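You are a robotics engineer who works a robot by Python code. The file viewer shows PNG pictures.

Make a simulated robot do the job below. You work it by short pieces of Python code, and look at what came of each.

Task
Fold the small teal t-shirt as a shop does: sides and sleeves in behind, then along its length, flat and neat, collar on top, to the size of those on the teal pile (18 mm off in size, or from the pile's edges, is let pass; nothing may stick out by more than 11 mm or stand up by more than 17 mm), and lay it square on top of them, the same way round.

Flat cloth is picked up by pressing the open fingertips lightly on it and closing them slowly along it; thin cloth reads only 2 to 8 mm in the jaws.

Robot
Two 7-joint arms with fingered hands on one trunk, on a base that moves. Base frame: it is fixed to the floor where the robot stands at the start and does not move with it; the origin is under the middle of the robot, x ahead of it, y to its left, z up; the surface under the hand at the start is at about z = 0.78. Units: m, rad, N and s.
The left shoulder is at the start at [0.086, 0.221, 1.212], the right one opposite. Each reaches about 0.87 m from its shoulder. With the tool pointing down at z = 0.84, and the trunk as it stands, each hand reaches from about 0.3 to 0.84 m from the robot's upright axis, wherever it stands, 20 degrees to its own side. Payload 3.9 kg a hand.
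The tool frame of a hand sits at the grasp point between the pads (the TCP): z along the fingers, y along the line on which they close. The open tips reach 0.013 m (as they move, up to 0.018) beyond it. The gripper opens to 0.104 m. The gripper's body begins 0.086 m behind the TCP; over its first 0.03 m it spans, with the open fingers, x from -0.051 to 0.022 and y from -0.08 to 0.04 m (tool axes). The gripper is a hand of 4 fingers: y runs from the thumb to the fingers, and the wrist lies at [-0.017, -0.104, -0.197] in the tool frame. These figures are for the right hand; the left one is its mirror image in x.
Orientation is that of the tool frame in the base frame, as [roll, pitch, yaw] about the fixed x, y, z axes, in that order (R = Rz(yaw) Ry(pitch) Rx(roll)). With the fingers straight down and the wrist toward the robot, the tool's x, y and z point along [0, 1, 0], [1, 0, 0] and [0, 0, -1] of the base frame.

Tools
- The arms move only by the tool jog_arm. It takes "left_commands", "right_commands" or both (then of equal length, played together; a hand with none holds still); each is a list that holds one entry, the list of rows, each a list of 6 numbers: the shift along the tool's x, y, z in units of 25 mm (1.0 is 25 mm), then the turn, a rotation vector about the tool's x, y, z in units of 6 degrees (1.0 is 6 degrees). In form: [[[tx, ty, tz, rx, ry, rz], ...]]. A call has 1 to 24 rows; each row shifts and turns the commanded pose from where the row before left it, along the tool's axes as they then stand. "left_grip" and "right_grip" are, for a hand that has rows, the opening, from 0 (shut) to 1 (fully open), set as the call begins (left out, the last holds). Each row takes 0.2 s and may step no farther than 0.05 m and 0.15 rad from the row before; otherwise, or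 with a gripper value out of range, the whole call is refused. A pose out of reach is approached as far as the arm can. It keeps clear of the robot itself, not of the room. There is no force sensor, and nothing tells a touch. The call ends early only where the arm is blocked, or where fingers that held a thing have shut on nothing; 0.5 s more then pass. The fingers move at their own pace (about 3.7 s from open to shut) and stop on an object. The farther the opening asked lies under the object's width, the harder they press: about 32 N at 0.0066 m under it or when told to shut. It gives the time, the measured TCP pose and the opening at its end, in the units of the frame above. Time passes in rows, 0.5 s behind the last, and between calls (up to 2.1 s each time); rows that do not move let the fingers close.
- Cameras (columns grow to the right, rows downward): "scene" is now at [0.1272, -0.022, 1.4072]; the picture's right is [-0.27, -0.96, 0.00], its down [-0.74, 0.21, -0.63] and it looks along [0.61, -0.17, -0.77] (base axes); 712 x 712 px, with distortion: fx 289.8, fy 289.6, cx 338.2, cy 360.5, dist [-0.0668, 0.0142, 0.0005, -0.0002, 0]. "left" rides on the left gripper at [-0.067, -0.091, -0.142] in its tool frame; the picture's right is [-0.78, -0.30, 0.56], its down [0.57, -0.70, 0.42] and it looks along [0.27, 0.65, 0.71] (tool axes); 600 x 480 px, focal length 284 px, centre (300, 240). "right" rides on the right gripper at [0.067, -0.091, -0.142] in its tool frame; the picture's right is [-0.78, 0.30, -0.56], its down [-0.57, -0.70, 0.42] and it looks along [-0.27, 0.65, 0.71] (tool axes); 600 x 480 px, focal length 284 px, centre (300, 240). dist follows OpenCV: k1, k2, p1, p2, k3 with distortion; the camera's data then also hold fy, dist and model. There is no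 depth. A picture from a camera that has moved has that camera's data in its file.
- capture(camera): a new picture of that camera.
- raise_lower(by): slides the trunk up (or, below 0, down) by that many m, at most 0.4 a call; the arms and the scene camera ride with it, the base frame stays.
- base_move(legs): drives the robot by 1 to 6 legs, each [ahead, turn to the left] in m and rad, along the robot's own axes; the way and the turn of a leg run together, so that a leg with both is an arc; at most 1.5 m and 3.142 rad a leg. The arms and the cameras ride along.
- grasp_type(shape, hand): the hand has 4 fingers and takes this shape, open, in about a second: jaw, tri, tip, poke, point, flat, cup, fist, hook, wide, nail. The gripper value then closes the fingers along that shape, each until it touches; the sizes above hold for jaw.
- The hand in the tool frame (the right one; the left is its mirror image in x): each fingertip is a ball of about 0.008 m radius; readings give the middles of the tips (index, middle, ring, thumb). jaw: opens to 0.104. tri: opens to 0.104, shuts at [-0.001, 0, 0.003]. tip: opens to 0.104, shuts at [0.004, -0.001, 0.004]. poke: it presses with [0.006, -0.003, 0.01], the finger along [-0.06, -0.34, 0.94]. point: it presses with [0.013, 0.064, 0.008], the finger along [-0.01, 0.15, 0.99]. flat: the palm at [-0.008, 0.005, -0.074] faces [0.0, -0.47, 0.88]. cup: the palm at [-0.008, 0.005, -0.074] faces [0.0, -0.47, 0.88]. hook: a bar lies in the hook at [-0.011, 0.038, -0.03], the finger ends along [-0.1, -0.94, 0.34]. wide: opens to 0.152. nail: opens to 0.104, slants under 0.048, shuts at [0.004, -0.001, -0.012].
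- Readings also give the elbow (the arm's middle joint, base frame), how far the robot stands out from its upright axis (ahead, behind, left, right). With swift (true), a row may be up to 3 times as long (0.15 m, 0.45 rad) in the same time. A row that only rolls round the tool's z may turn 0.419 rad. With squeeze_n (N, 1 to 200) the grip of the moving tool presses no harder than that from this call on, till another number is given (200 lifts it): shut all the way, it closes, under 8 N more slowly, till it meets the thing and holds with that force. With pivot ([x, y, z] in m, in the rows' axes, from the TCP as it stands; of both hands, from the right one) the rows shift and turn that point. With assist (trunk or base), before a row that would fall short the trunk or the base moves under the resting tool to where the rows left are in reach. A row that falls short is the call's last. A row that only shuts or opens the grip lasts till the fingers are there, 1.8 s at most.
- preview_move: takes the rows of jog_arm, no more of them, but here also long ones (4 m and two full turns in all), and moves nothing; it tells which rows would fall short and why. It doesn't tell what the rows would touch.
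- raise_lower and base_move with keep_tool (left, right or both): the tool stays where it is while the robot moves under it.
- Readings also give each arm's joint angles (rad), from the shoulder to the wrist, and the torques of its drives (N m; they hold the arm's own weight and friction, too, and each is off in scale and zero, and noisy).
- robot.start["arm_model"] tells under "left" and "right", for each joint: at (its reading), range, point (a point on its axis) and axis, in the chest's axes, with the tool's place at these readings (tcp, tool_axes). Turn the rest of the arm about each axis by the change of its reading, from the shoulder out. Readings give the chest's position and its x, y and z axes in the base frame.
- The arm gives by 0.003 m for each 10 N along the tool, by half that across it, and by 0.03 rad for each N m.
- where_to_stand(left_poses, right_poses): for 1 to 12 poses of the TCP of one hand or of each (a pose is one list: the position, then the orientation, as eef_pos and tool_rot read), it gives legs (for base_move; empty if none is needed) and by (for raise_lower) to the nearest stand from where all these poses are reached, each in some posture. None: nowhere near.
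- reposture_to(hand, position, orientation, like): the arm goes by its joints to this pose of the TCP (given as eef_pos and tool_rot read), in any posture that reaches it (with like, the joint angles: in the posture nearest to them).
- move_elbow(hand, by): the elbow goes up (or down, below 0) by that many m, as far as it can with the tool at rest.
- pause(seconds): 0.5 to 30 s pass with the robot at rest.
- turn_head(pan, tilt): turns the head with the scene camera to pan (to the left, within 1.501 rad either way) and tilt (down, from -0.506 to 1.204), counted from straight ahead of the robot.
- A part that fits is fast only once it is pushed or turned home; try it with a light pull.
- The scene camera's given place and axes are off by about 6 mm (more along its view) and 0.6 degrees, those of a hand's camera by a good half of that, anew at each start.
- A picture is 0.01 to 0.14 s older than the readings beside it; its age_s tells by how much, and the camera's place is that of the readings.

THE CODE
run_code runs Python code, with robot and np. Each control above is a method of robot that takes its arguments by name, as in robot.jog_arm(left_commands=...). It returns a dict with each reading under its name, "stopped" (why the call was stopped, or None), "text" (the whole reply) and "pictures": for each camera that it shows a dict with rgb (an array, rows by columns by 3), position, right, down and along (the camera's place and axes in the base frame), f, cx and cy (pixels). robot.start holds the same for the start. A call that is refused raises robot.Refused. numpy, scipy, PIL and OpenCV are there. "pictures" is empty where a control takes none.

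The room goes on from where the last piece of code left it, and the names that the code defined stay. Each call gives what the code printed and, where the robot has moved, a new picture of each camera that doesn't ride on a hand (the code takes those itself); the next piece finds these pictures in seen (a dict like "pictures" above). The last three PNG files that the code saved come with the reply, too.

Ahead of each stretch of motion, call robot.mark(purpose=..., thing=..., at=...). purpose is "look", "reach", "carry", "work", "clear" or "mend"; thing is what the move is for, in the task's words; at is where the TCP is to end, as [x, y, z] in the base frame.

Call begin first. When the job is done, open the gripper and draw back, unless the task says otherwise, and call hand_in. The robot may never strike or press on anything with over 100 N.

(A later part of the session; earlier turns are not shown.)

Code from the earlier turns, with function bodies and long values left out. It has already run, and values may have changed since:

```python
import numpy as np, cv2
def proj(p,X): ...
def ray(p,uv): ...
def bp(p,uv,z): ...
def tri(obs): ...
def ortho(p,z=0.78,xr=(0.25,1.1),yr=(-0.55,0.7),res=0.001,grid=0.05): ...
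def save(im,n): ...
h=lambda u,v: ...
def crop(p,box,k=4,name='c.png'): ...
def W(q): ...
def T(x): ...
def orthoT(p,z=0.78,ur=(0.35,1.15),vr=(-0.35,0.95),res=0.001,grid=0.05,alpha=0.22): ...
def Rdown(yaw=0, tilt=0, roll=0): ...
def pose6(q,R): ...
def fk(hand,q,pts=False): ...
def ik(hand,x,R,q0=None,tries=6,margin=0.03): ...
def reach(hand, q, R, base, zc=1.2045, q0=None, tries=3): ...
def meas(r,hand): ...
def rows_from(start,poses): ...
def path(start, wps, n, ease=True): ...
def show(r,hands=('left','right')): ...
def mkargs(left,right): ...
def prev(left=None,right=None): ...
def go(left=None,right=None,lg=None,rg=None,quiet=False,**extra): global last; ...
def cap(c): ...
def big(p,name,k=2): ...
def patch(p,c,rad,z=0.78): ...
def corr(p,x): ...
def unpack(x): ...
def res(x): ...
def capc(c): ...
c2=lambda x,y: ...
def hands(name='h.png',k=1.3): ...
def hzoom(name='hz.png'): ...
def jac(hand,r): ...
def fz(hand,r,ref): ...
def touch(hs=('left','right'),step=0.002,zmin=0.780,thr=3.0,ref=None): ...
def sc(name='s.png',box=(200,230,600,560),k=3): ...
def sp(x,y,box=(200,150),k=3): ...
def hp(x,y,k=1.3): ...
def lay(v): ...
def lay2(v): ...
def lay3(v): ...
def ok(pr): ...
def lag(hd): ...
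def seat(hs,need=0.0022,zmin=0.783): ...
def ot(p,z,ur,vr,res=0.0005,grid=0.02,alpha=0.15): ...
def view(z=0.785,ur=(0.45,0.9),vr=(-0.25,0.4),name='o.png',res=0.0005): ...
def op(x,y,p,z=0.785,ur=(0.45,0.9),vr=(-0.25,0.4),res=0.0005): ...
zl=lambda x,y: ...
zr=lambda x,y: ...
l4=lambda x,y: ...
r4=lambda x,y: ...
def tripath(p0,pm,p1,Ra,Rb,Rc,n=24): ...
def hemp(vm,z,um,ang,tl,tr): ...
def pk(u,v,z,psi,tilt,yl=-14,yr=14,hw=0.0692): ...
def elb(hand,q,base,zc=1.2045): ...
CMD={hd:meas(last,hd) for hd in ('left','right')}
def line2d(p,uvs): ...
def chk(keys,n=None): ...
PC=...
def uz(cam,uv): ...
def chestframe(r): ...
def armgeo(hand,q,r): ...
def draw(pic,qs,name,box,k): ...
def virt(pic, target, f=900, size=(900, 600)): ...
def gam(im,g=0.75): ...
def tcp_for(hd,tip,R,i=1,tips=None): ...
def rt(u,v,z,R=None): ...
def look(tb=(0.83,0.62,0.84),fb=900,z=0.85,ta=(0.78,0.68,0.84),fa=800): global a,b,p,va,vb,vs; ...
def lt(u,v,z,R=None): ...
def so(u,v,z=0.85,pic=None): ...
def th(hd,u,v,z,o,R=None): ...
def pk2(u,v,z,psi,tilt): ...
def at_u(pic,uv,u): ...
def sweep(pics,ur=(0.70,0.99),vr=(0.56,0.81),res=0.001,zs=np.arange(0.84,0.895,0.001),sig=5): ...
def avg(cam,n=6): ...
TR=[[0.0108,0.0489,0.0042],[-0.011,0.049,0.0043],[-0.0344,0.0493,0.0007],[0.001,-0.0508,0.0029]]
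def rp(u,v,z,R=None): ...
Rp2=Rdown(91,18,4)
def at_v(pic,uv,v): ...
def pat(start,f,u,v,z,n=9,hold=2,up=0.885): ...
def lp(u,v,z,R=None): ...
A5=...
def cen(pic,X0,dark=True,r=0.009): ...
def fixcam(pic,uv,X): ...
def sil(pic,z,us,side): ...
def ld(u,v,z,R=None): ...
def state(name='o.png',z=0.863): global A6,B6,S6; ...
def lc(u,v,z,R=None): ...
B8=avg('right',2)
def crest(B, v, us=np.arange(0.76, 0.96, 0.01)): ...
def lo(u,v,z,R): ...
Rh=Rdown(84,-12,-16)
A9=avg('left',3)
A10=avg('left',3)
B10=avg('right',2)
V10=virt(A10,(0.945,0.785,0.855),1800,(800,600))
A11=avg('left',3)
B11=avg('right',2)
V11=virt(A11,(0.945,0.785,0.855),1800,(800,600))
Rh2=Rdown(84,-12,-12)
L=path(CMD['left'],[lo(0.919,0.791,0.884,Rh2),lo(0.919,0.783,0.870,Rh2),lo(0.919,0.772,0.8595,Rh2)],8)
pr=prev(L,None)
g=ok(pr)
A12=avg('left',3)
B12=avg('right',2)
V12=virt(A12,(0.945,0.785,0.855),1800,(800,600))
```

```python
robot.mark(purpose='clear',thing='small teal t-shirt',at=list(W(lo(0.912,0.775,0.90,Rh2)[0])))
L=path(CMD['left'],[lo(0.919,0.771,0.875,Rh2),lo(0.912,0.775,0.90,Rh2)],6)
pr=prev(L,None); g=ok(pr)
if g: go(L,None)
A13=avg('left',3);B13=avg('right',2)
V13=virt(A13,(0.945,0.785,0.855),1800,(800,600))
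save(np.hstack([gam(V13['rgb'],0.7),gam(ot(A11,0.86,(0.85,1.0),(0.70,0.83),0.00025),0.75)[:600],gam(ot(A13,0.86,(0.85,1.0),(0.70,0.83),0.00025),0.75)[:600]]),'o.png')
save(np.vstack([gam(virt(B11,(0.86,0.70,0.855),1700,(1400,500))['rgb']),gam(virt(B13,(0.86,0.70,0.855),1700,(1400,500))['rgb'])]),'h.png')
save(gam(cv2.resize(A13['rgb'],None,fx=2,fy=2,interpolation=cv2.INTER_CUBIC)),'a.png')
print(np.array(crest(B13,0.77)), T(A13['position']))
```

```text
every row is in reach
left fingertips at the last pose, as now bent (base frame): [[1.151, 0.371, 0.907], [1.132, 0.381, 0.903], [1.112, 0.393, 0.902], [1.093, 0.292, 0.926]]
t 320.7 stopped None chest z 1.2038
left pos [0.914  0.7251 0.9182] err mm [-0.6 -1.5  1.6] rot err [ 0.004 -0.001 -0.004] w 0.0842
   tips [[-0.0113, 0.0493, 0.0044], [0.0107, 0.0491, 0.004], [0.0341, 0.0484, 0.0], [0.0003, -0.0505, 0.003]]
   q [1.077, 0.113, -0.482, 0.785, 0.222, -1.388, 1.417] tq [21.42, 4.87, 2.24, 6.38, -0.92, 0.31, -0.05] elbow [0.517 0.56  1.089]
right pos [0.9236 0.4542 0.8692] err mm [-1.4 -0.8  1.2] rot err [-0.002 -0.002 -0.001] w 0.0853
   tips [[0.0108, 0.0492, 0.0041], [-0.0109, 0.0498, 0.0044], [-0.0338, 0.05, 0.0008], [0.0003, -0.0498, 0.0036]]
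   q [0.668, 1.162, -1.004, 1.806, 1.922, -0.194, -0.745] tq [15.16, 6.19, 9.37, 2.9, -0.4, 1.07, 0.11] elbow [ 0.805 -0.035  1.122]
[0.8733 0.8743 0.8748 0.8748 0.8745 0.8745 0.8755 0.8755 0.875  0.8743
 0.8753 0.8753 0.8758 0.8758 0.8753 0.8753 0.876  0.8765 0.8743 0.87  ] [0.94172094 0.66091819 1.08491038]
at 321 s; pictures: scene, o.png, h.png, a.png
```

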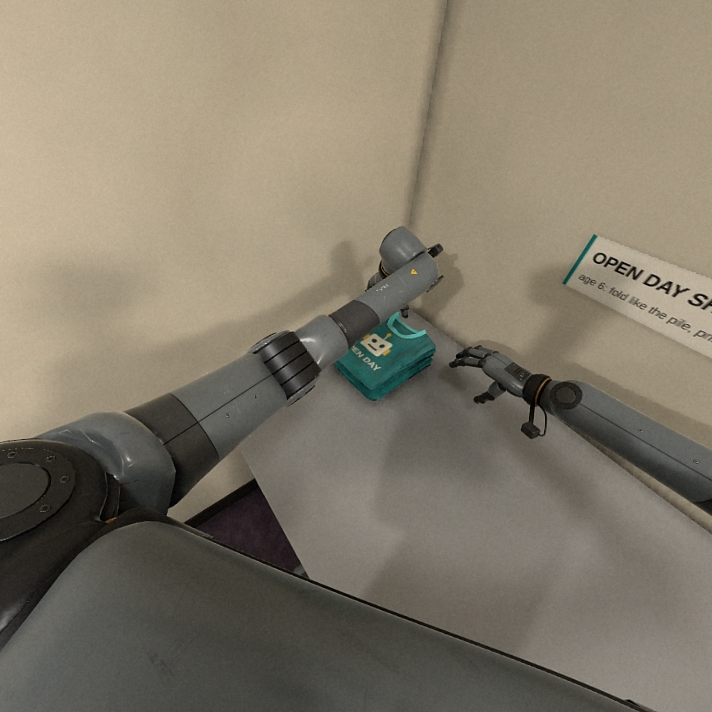

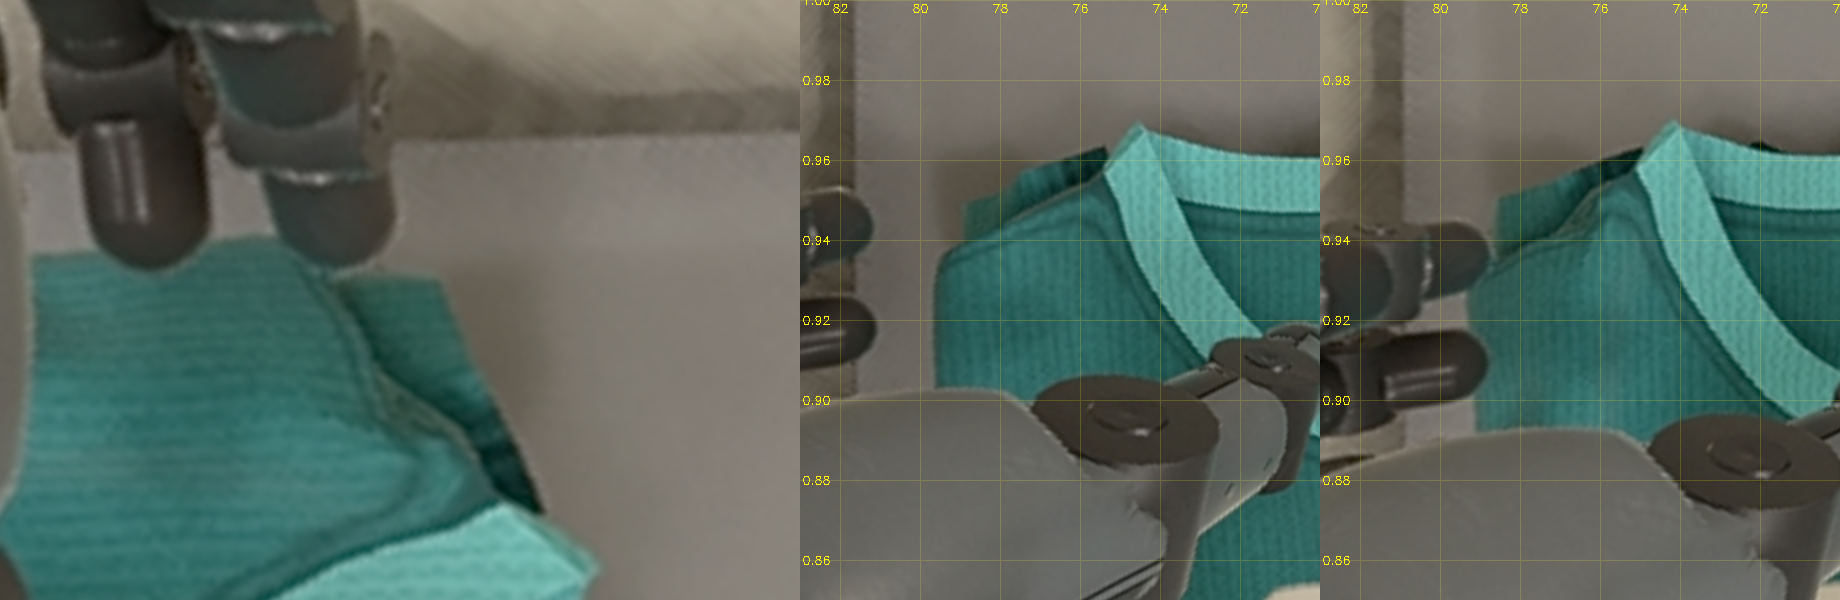

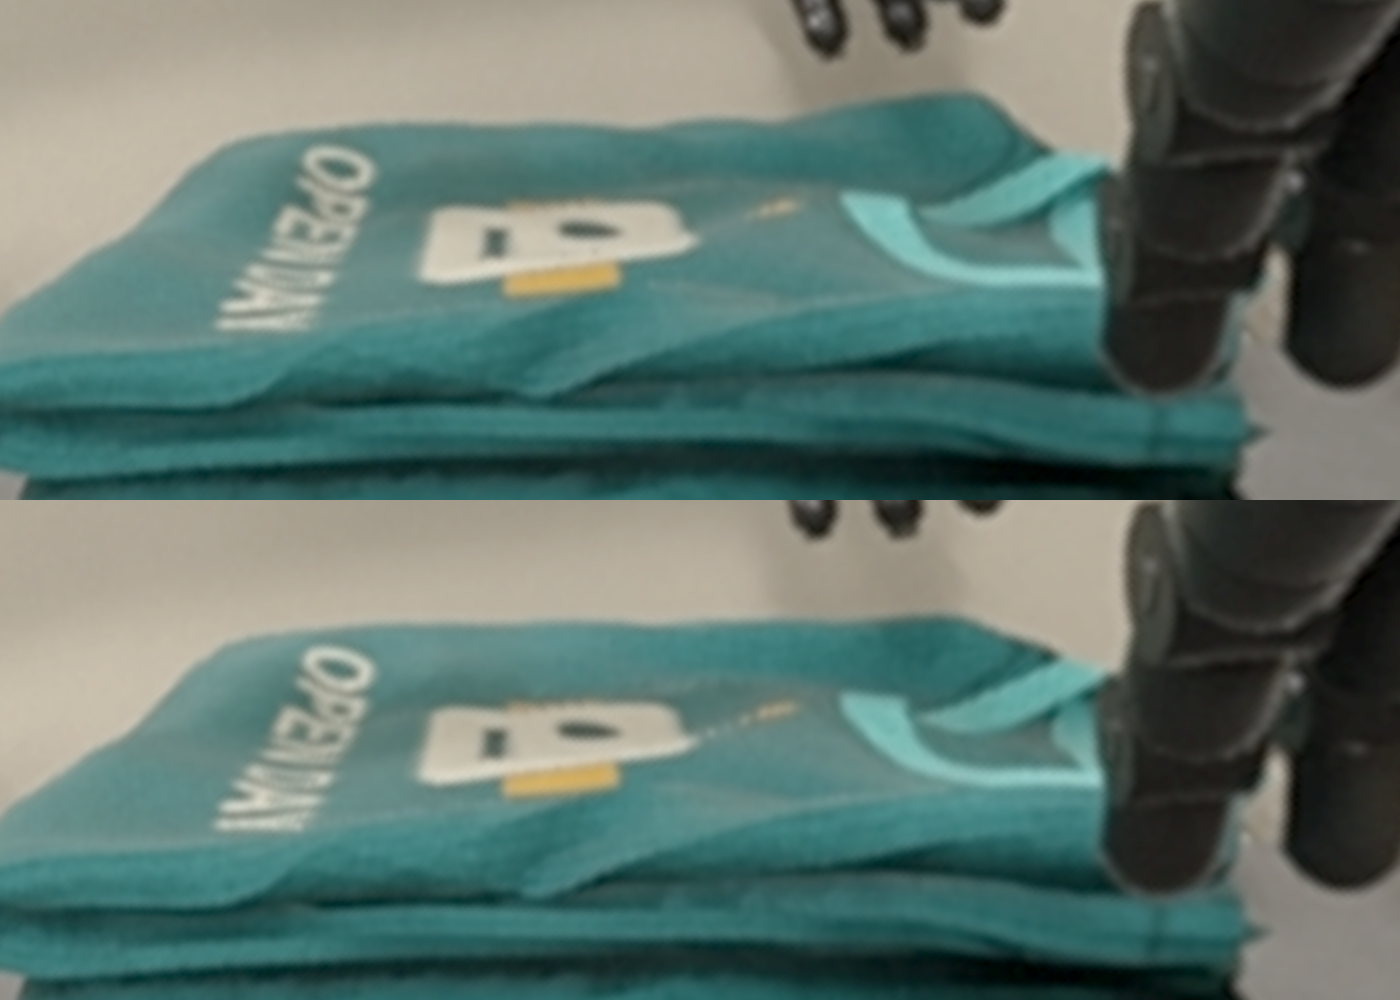

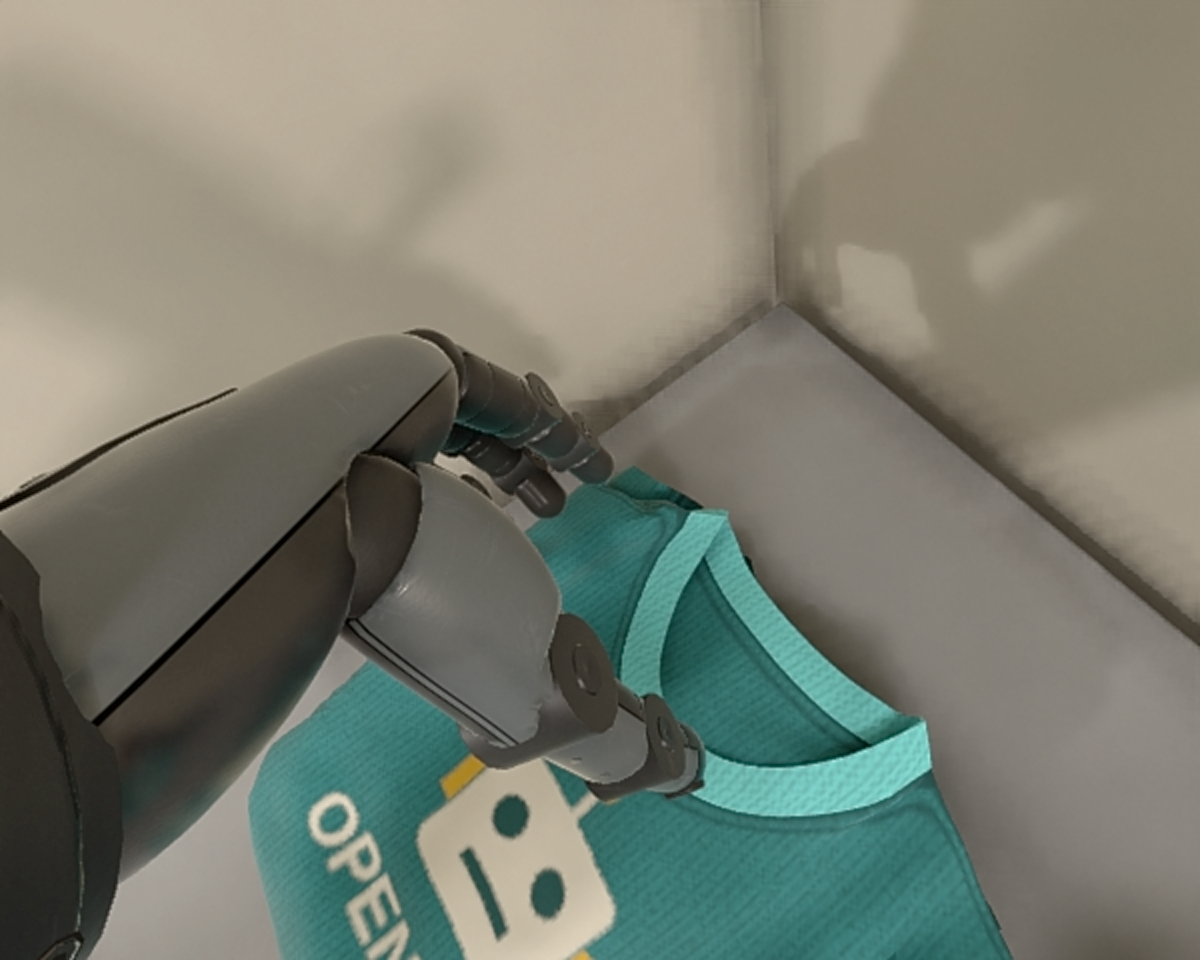

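```python
S13=avg('scene',4)
save(np.hstack([gam(ot(A13,0.86,(0.70,1.0),(0.54,0.83),0.0004),0.8),gam(ot(S13,0.85,(0.70,1.0),(0.54,0.83),0.0004),0.8)]),'o.png')
VS=virt(S13,(0.93,0.58,0.845),5000,(800,800)); VB=virt(B13,(0.93,0.58,0.845),2000,(800,800)); VP=virt(PC,(0.93,0.58,0.845),5000,(800,800))
save(np.hstack([gam(VS['rgb'],0.7),gam(VB['rgb'],0.7),gam(VP['rgb'],0.7)]),'h.png')
print(T(S13['position']),T(B13['position']),T(PC['position']),T(A5['position']))
```

```text
[0.43330455 0.29980522 1.40419942] [0.8492122  0.30276496 0.94960668] [0.43319452 0.30008288 1.40469837] [0.57221639 0.68674879 1.16192618]
at 321 s; pictures: o.png
```

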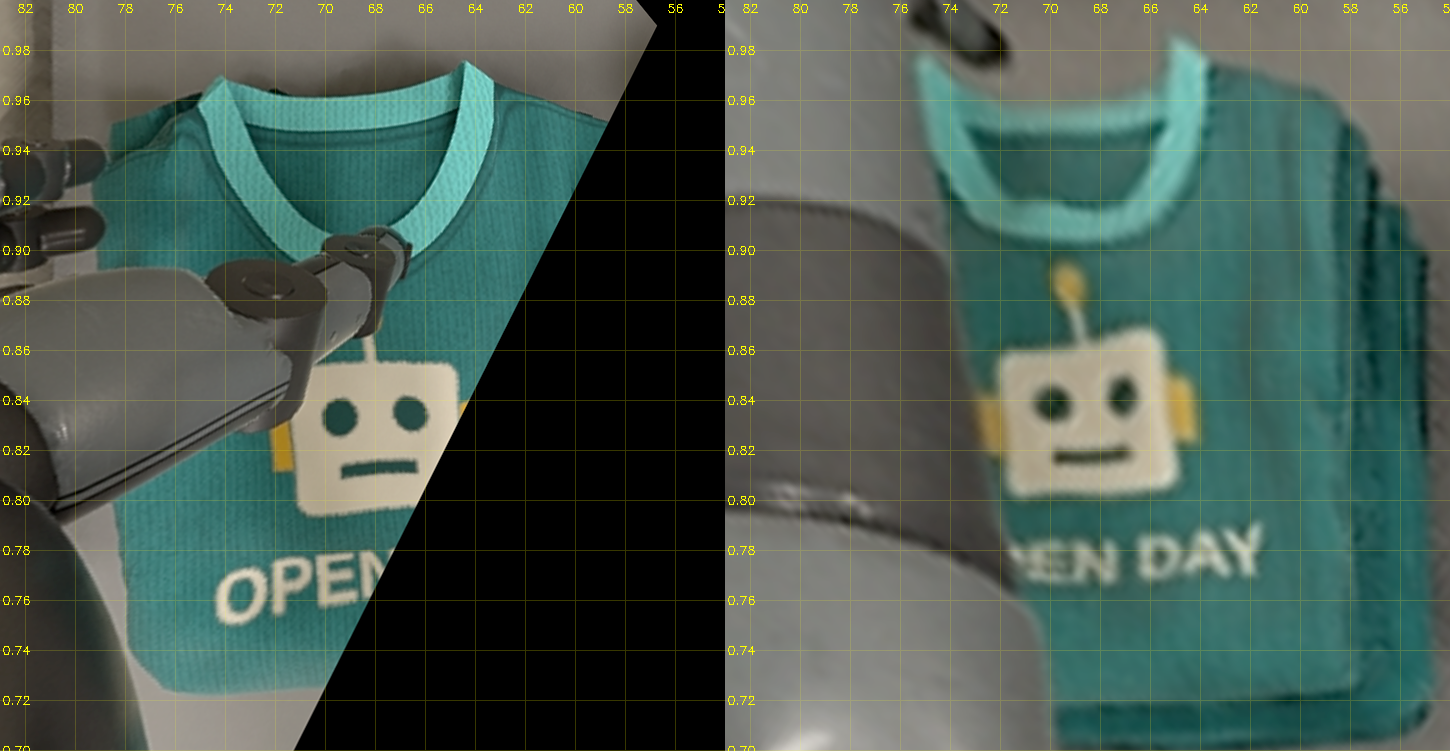

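View /tmp/h.png

```text
The path /tmp/h.png does not exist. Please provide a valid path.
```

```python
save(np.hstack([gam(VS['rgb'],0.7)[100:700,100:700],gam(VB['rgb'],0.7)[100:700,100:700],gam(VP['rgb'],0.7)[100:700,100:700]]),'h2.png')
```

```text
at 321 s; pictures: h2.png
```

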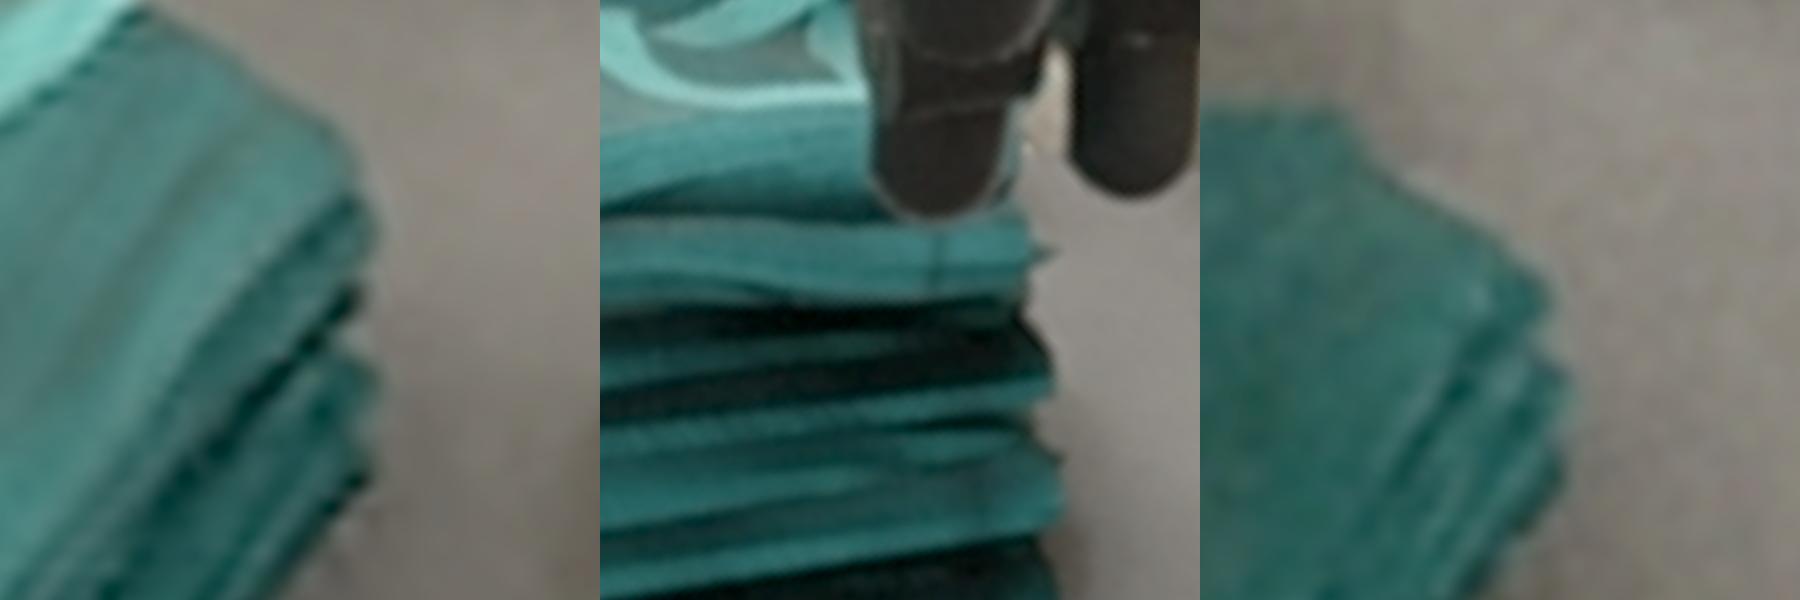

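```python
for nm,a,b in [('my hem',(376,228),(1029,255)),('my shoulder',(352,160),(1020,150)),('pile1 shoulder',(355,295),(1022,325)),('pile1 hem',(378,385),(1053,385)),('pile2 hem',(370,475),(1062,510))]:
    X,e=tri([(VS,np.array(a,float)+100),(VB,np.array([b[0]-600,b[1]],float)+100)]); print(nm,np.round(T(X),4),e)
```

```text
my hem [0.9477 0.5751 0.8508] [array([  4.5, -10.6]), array([-8.8,  8.4])]
my shoulder [0.9465 0.5785 0.8661] [array([  7.1, -15. ]), array([-12.8,  11.9])]
pile1 shoulder [0.9466 0.5777 0.8375] [array([  7.7, -19.3]), array([-15.6,  15.1])]
pile1 hem [0.9459 0.5709 0.8267] [array([ 18.2, -45.4]), array([-37.7,  35.6])]
pile2 hem [0.9486 0.5736 0.8029] [array([ 17.7, -50.1]), array([-39.5,  38.9])]
at 321 s; pictures: none, as the robot has not moved
```

```python
def sidev(B,v,ur=(0.80,0.99),zr=(0.815,0.89),res=0.00015):
    us=np.arange(ur[0],ur[1],res); zs=np.arange(zr[1],zr[0],-res)
    U,Z=np.meshgrid(us,zs); Q=np.stack([U,np.full_like(U,v),Z],-1)
    P=Q@np.array([W((1,0,0))-W((0,0,0)),W((0,1,0))-W((0,0,0)),[0,0,1.]])+W((0,0,0))
    uv=np.nan_to_num(proj(B,P),nan=-1).astype(np.float32); im=gam(cv2.remap(B['rgb'],uv[...,0],uv[...,1],cv2.INTER_CUBIC),0.7).copy()
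    for z in np.arange(0.82,zr[1],0.01):
        r=int((zr[1]-z)/res); cv2.line(im,(0,r),(25,r),(255,255,0),1); cv2.line(im,(im.shape[1]-25,r),(im.shape[1],r),(255,255,0),1); cv2.putText(im,f'{z:.2f}',(28,r+4),0,0.4,(255,255,0),1)
    for u in np.arange(ur[0],ur[1],0.02):
        c=int((u-ur[0])/res); cv2.line(im,(c,0),(c,15),(255,255,0),1); cv2.putText(im,f'{u:.2f}',(c+2,25),0,0.4,(255,255,0),1)
    return im
save(sidev(B13,0.577),'h2.png')
print(TR,Rp2)
for R in (Rp2,Rdown(88,30,0),Rdown(91,25,0)):
    p,_=rp(0.922,0.56,0.852,R); print(np.round(p,4),[np.round(p+R@np.array(t),4).tolist() for t in TR])
```

```text
[[0.0108, 0.0489, 0.0042], [-0.011, 0.049, 0.0043], [-0.0344, 0.0493, 0.0007], [0.001, -0.0508, 0.0029]] [[-0.99741212  0.00495443 -0.07172533]
 [-0.01740989  0.95128787  0.3078121 ]
 [ 0.06975647  0.30826424 -0.94873979]]
[0.9111 0.5119 0.8417] [[0.9003, 0.5595, 0.8536], [0.922, 0.56, 0.852], [0.9456, 0.5596, 0.8539], [0.9096, 0.4644, 0.8234]]
[0.9095 0.5158 0.8312] [[0.9002, 0.5606, 0.852], [0.922, 0.56, 0.852], [0.9453, 0.5576, 0.8553], [0.907, 0.4733, 0.8033]]
[0.9118 0.5136 0.8352] [[0.9002, 0.5595, 0.852], [0.922, 0.56, 0.852], [0.9454, 0.5592, 0.8554], [0.9116, 0.4688, 0.8111]]
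at 321 s; pictures: h2.png
```

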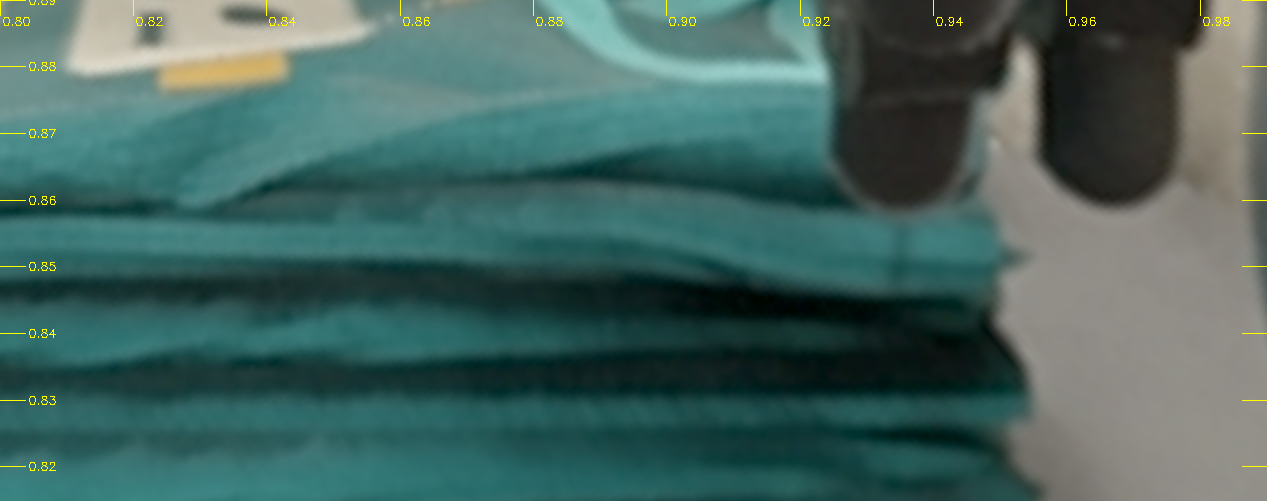

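```python
Rq=Rdown(91,29,-4)
p,_=rp(0.919,0.56,0.8515,Rq); print([np.round(p+Rq@np.array(t),4).tolist() for t in TR])
robot.mark(purpose='reach',thing='small teal t-shirt',at=list(W(p)))
L=path(CMD['left'],[((0.88,0.725,0.945),Rdown(66,-6,-7)),((0.80,0.73,0.98),Rdown(40,0,-2))],10)
Rr=path(CMD['right'],[rp(0.921,0.535,0.862,Rq),rp(0.919,0.558,0.8515,Rq)],10)
pr=prev(L,Rr); g=ok(pr)
if g: go(L,Rr,lg=1.0,rg=0.8)
A14=avg('left',3);B14=avg('right',3)
save(np.hstack([gam(ot(A14,0.86,(0.70,1.0),(0.53,0.83),0.0004),0.8),gam(ot(A14,0.85,(0.70,1.0),(0.53,0.83),0.0004),0.8)]),'o.png')
save(sidev(B14,0.577),'h2.png'); print(T(A14['position']),T(B14['position']))
```

```text
[[0.8973, 0.5595, 0.85], [0.919, 0.56, 0.8515], [0.9421, 0.5589, 0.8564], [0.9119, 0.4719, 0.8036]]
every row is in reach
left fingertips at the last pose, as now bent (base frame): [[1.062, 0.386, 0.979], [1.055, 0.407, 0.978], [1.048, 0.429, 0.981], [0.965, 0.365, 0.979]]
right fingertips at the last pose, as now bent (base frame): [[1.038, 0.186, 0.852], [1.059, 0.179, 0.854], [1.079, 0.17, 0.858], [1.02, 0.1, 0.805]]
t 323.1 stopped None chest z 1.2043
left pos [0.7992 0.728  0.9821] err mm [-0.8 -2.   2.1] rot err [-0.001  0.001 -0.003] w 0.0968
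   tips [[-0.0123, 0.059, 0.0028], [0.012, 0.0597, 0.0038], [0.0346, 0.0601, 0.0006], [-0.0003, -0.06, 0.0006]]
   q [0.705, 0.48, -0.457, 1.662, 0.387, -1.51, 0.714] tq [17.21, 4.65, 5.25, 5.27, -0.82, 0.7, 0.0] elbow [0.392 0.63  1.028]
right pos [0.9085 0.5121 0.8324] err mm [-1.7 -0.8  1.6] rot err [ 0.003  0.003 -0.   ] w 0.0853
   tips [[0.0108, 0.0492, 0.0041], [-0.0109, 0.0498, 0.0044], [-0.0338, 0.05, 0.0008], [0.0003, -0.0498, 0.0036]]
   q [0.827, 0.984, -1.215, 1.651, 1.82, -0.101, -0.719] tq [16.28, 4.3, 9.34, 2.66, -0.45, 1.13, 0.08] elbow [0.818 0.025 1.109]
[0.77105194 0.6208559  1.12446368] [0.83705874 0.35850083 0.90979477]
at 324 s; pictures: scene, o.png, h2.png
```

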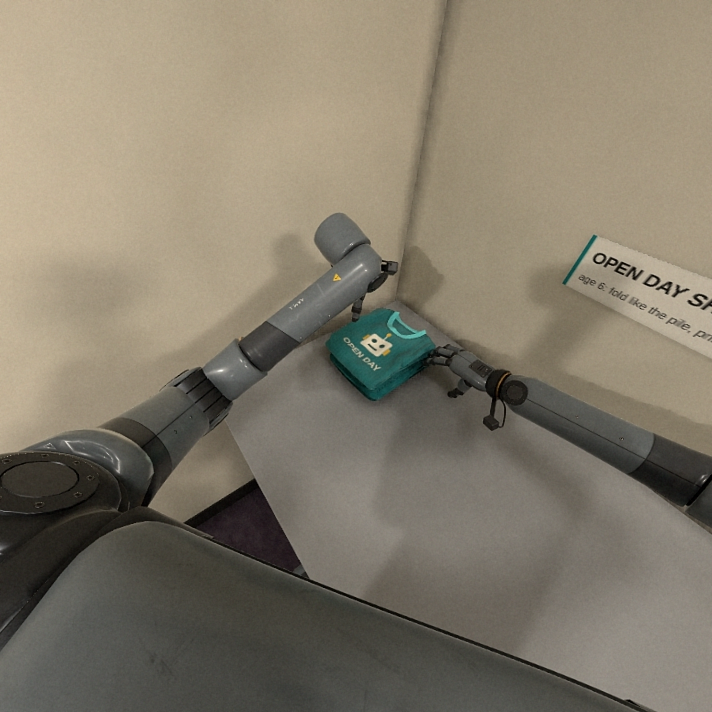

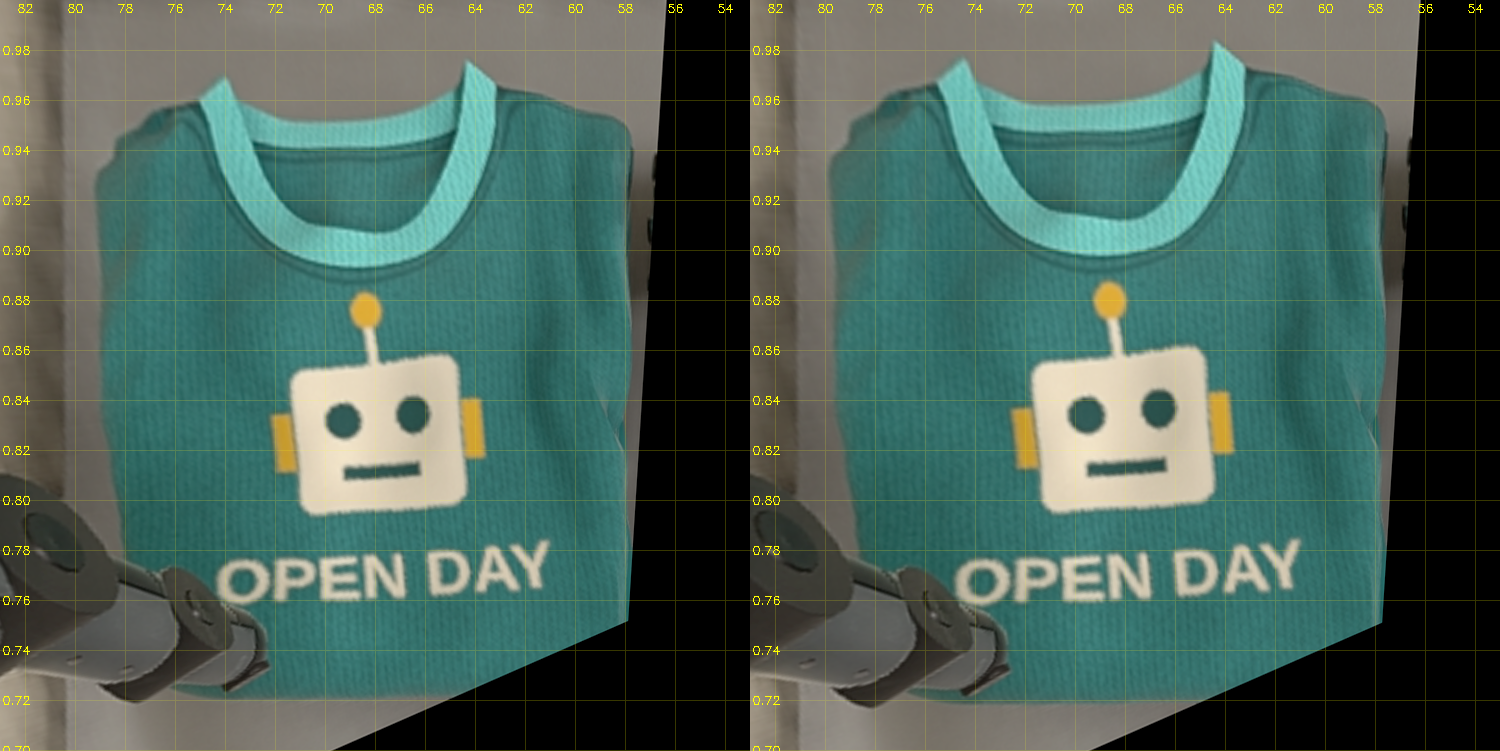

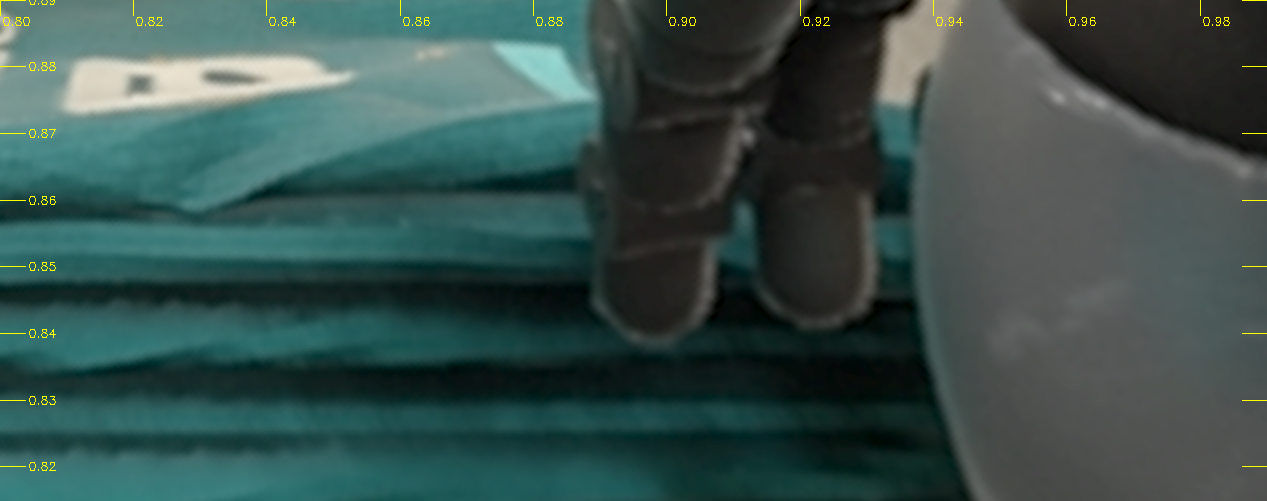

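```python
Rq2=Rdown(94,29,-2)
p,_=rp(0.920,0.582,0.8525,Rq2); print([np.round(p+Rq2@np.array(t),4).tolist() for t in TR])
robot.mark(purpose='work',thing='small teal t-shirt',at=list(W(p)))
Rr=path(CMD['right'],[rp(0.920,0.582,0.8525,Rq2)],6)
pr=prev(None,Rr); g=ok(pr)
if g: go(None,Rr)
A15=avg('left',3);B15=avg('right',3)
save(np.hstack([gam(ot(A14,0.86,(0.76,1.0),(0.55,0.70),0.0003),0.8),gam(ot(A15,0.86,(0.76,1.0),(0.55,0.70),0.0003),0.8)]),'o.png')
save(sidev(B15,0.58),'h2.png')
```

```text
[[0.8983, 0.5803, 0.8518], [0.92, 0.582, 0.8525], [0.9433, 0.5821, 0.8566], [0.9158, 0.4935, 0.805]]
every row is in reach
right fingertips at the last pose, as now bent (base frame): [[1.047, 0.207, 0.853], [1.068, 0.202, 0.855], [1.09, 0.193, 0.858], [1.033, 0.121, 0.807]]
t 325.6 stopped None chest z 1.2043
left pos [0.7996 0.7282 0.9822] err mm [-0.4 -1.8  2.2] rot err [ 0.001 -0.001 -0.   ] w 0.0968
   tips [[-0.0123, 0.059, 0.0028], [0.012, 0.0597, 0.0038], [0.0346, 0.0601, 0.0006], [-0.0003, -0.06, 0.0006]]
   q [0.705, 0.48, -0.459, 1.662, 0.384, -1.508, 0.716] tq [17.96, 5.04, 5.49, 5.45, -0.75, 0.61, -0.04] elbow [0.392 0.629 1.028]
right pos [0.9111 0.5363 0.8339] err mm [-1.8 -0.2  1.8] rot err [ 0.005  0.    -0.002] w 0.0853
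   tips [[0.0108, 0.0492, 0.0041], [-0.0109, 0.0498, 0.0044], [-0.0335, 0.0496, 0.0], [0.0003, -0.0498, 0.0036]]
   q [0.759, 0.852, -1.016, 1.515, 1.908, -0.309, -0.895] tq [17.22, 4.37, 9.34, 3.83, -0.23, 0.88, 0.09] elbow [0.808 0.046 1.079]
at 326 s; pictures: scene, o.png, h2.png
```

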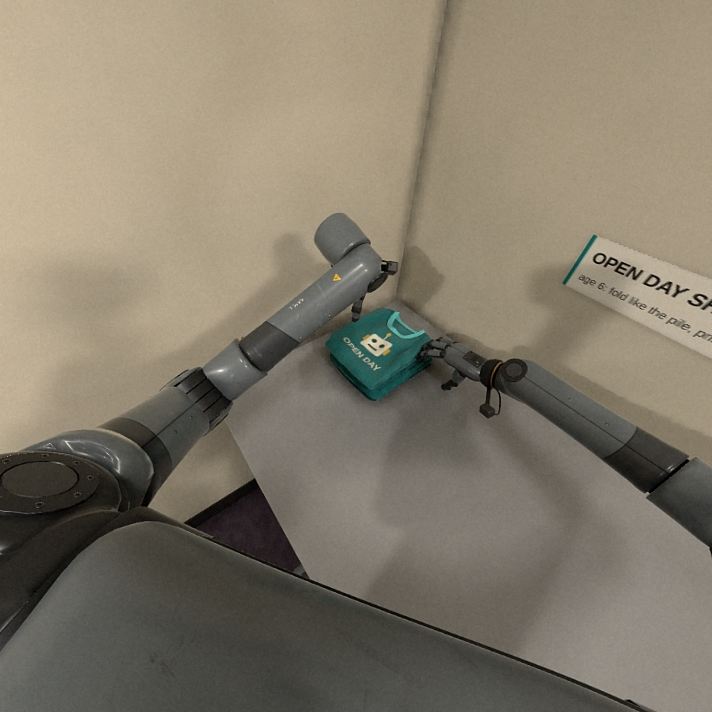

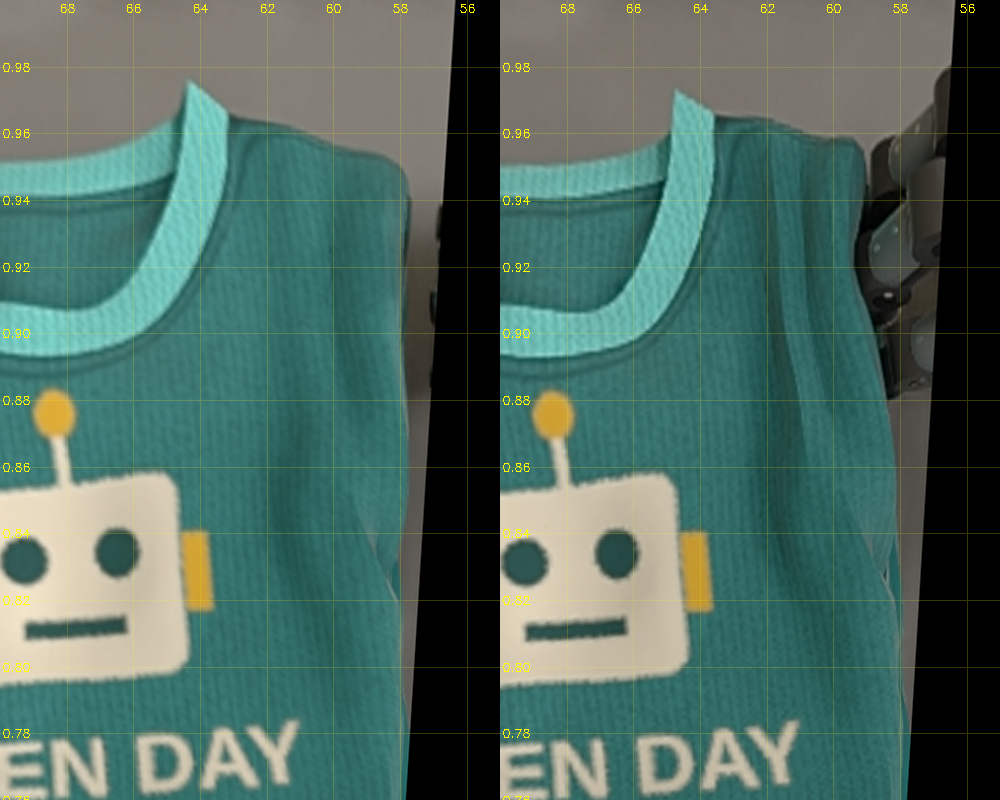

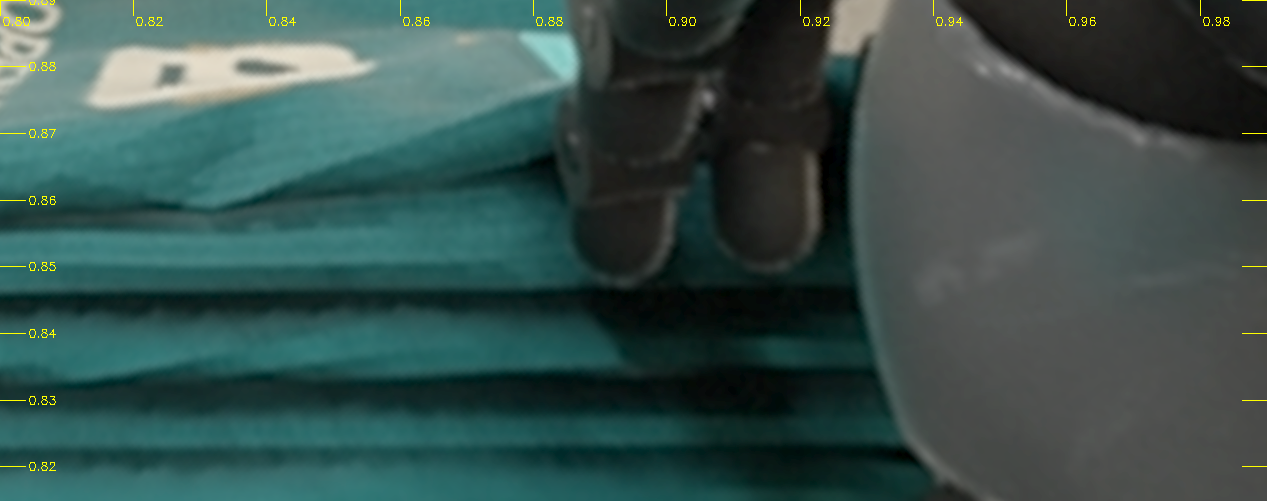

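```python
robot.mark(purpose='clear',thing='small teal t-shirt',at=list(W((0.925,0.475,0.868))))
Rr=path(CMD['right'],[rp(0.920,0.558,0.854,Rq2),((0.927,0.475,0.868),Rdown(90,28,-1))],8)
pr=prev(None,Rr); g=ok(pr)
if g: go(None,Rr)
A16=avg('left',3);B16=avg('right',3)
save(np.hstack([gam(ot(A14,0.86,(0.70,1.0),(0.55,0.82),0.0004),0.8),gam(ot(A16,0.86,(0.70,1.0),(0.55,0.82),0.0004),0.8)]),'o.png')
save(np.vstack([sidev(B13,0.585),sidev(B16,0.585)]),'h2.png')
```

```text
every row is in reach
right fingertips at the last pose, as now bent (base frame): [[1.041, 0.145, 0.889], [1.062, 0.138, 0.889], [1.082, 0.127, 0.893], [1.02, 0.059, 0.843]]
t 328.6 stopped None chest z 1.2043
left pos [0.7998 0.728  0.9819] err mm [-0.2 -2.   1.9] rot err [ 0.001 -0.001 -0.   ] w 0.0968
   tips [[-0.0123, 0.059, 0.0028], [0.012, 0.0597, 0.0038], [0.0346, 0.0601, 0.0006], [-0.0003, -0.06, 0.0006]]
   q [0.705, 0.478, -0.459, 1.662, 0.384, -1.508, 0.716] tq [17.92, 5.1, 5.4, 5.81, -0.79, 0.64, -0.04] elbow [0.392 0.629 1.028]
right pos [0.9252 0.4752 0.8689] err mm [-1.8  0.2  0.9] rot err [ 0.004 -0.003 -0.002] w 0.0853
   tips [[0.0108, 0.0492, 0.0041], [-0.0109, 0.0498, 0.0044], [-0.0339, 0.0494, 0.0002], [0.0003, -0.0498, 0.0036]]
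   q [0.747, 1.11, -1.061, 1.752, 1.847, -0.223, -0.682] tq [15.99, 5.54, 9.85, 2.45, -0.46, 1.1, 0.09] elbow [ 0.813 -0.013  1.123]
at 329 s; pictures: scene, o.png, h2.png
```

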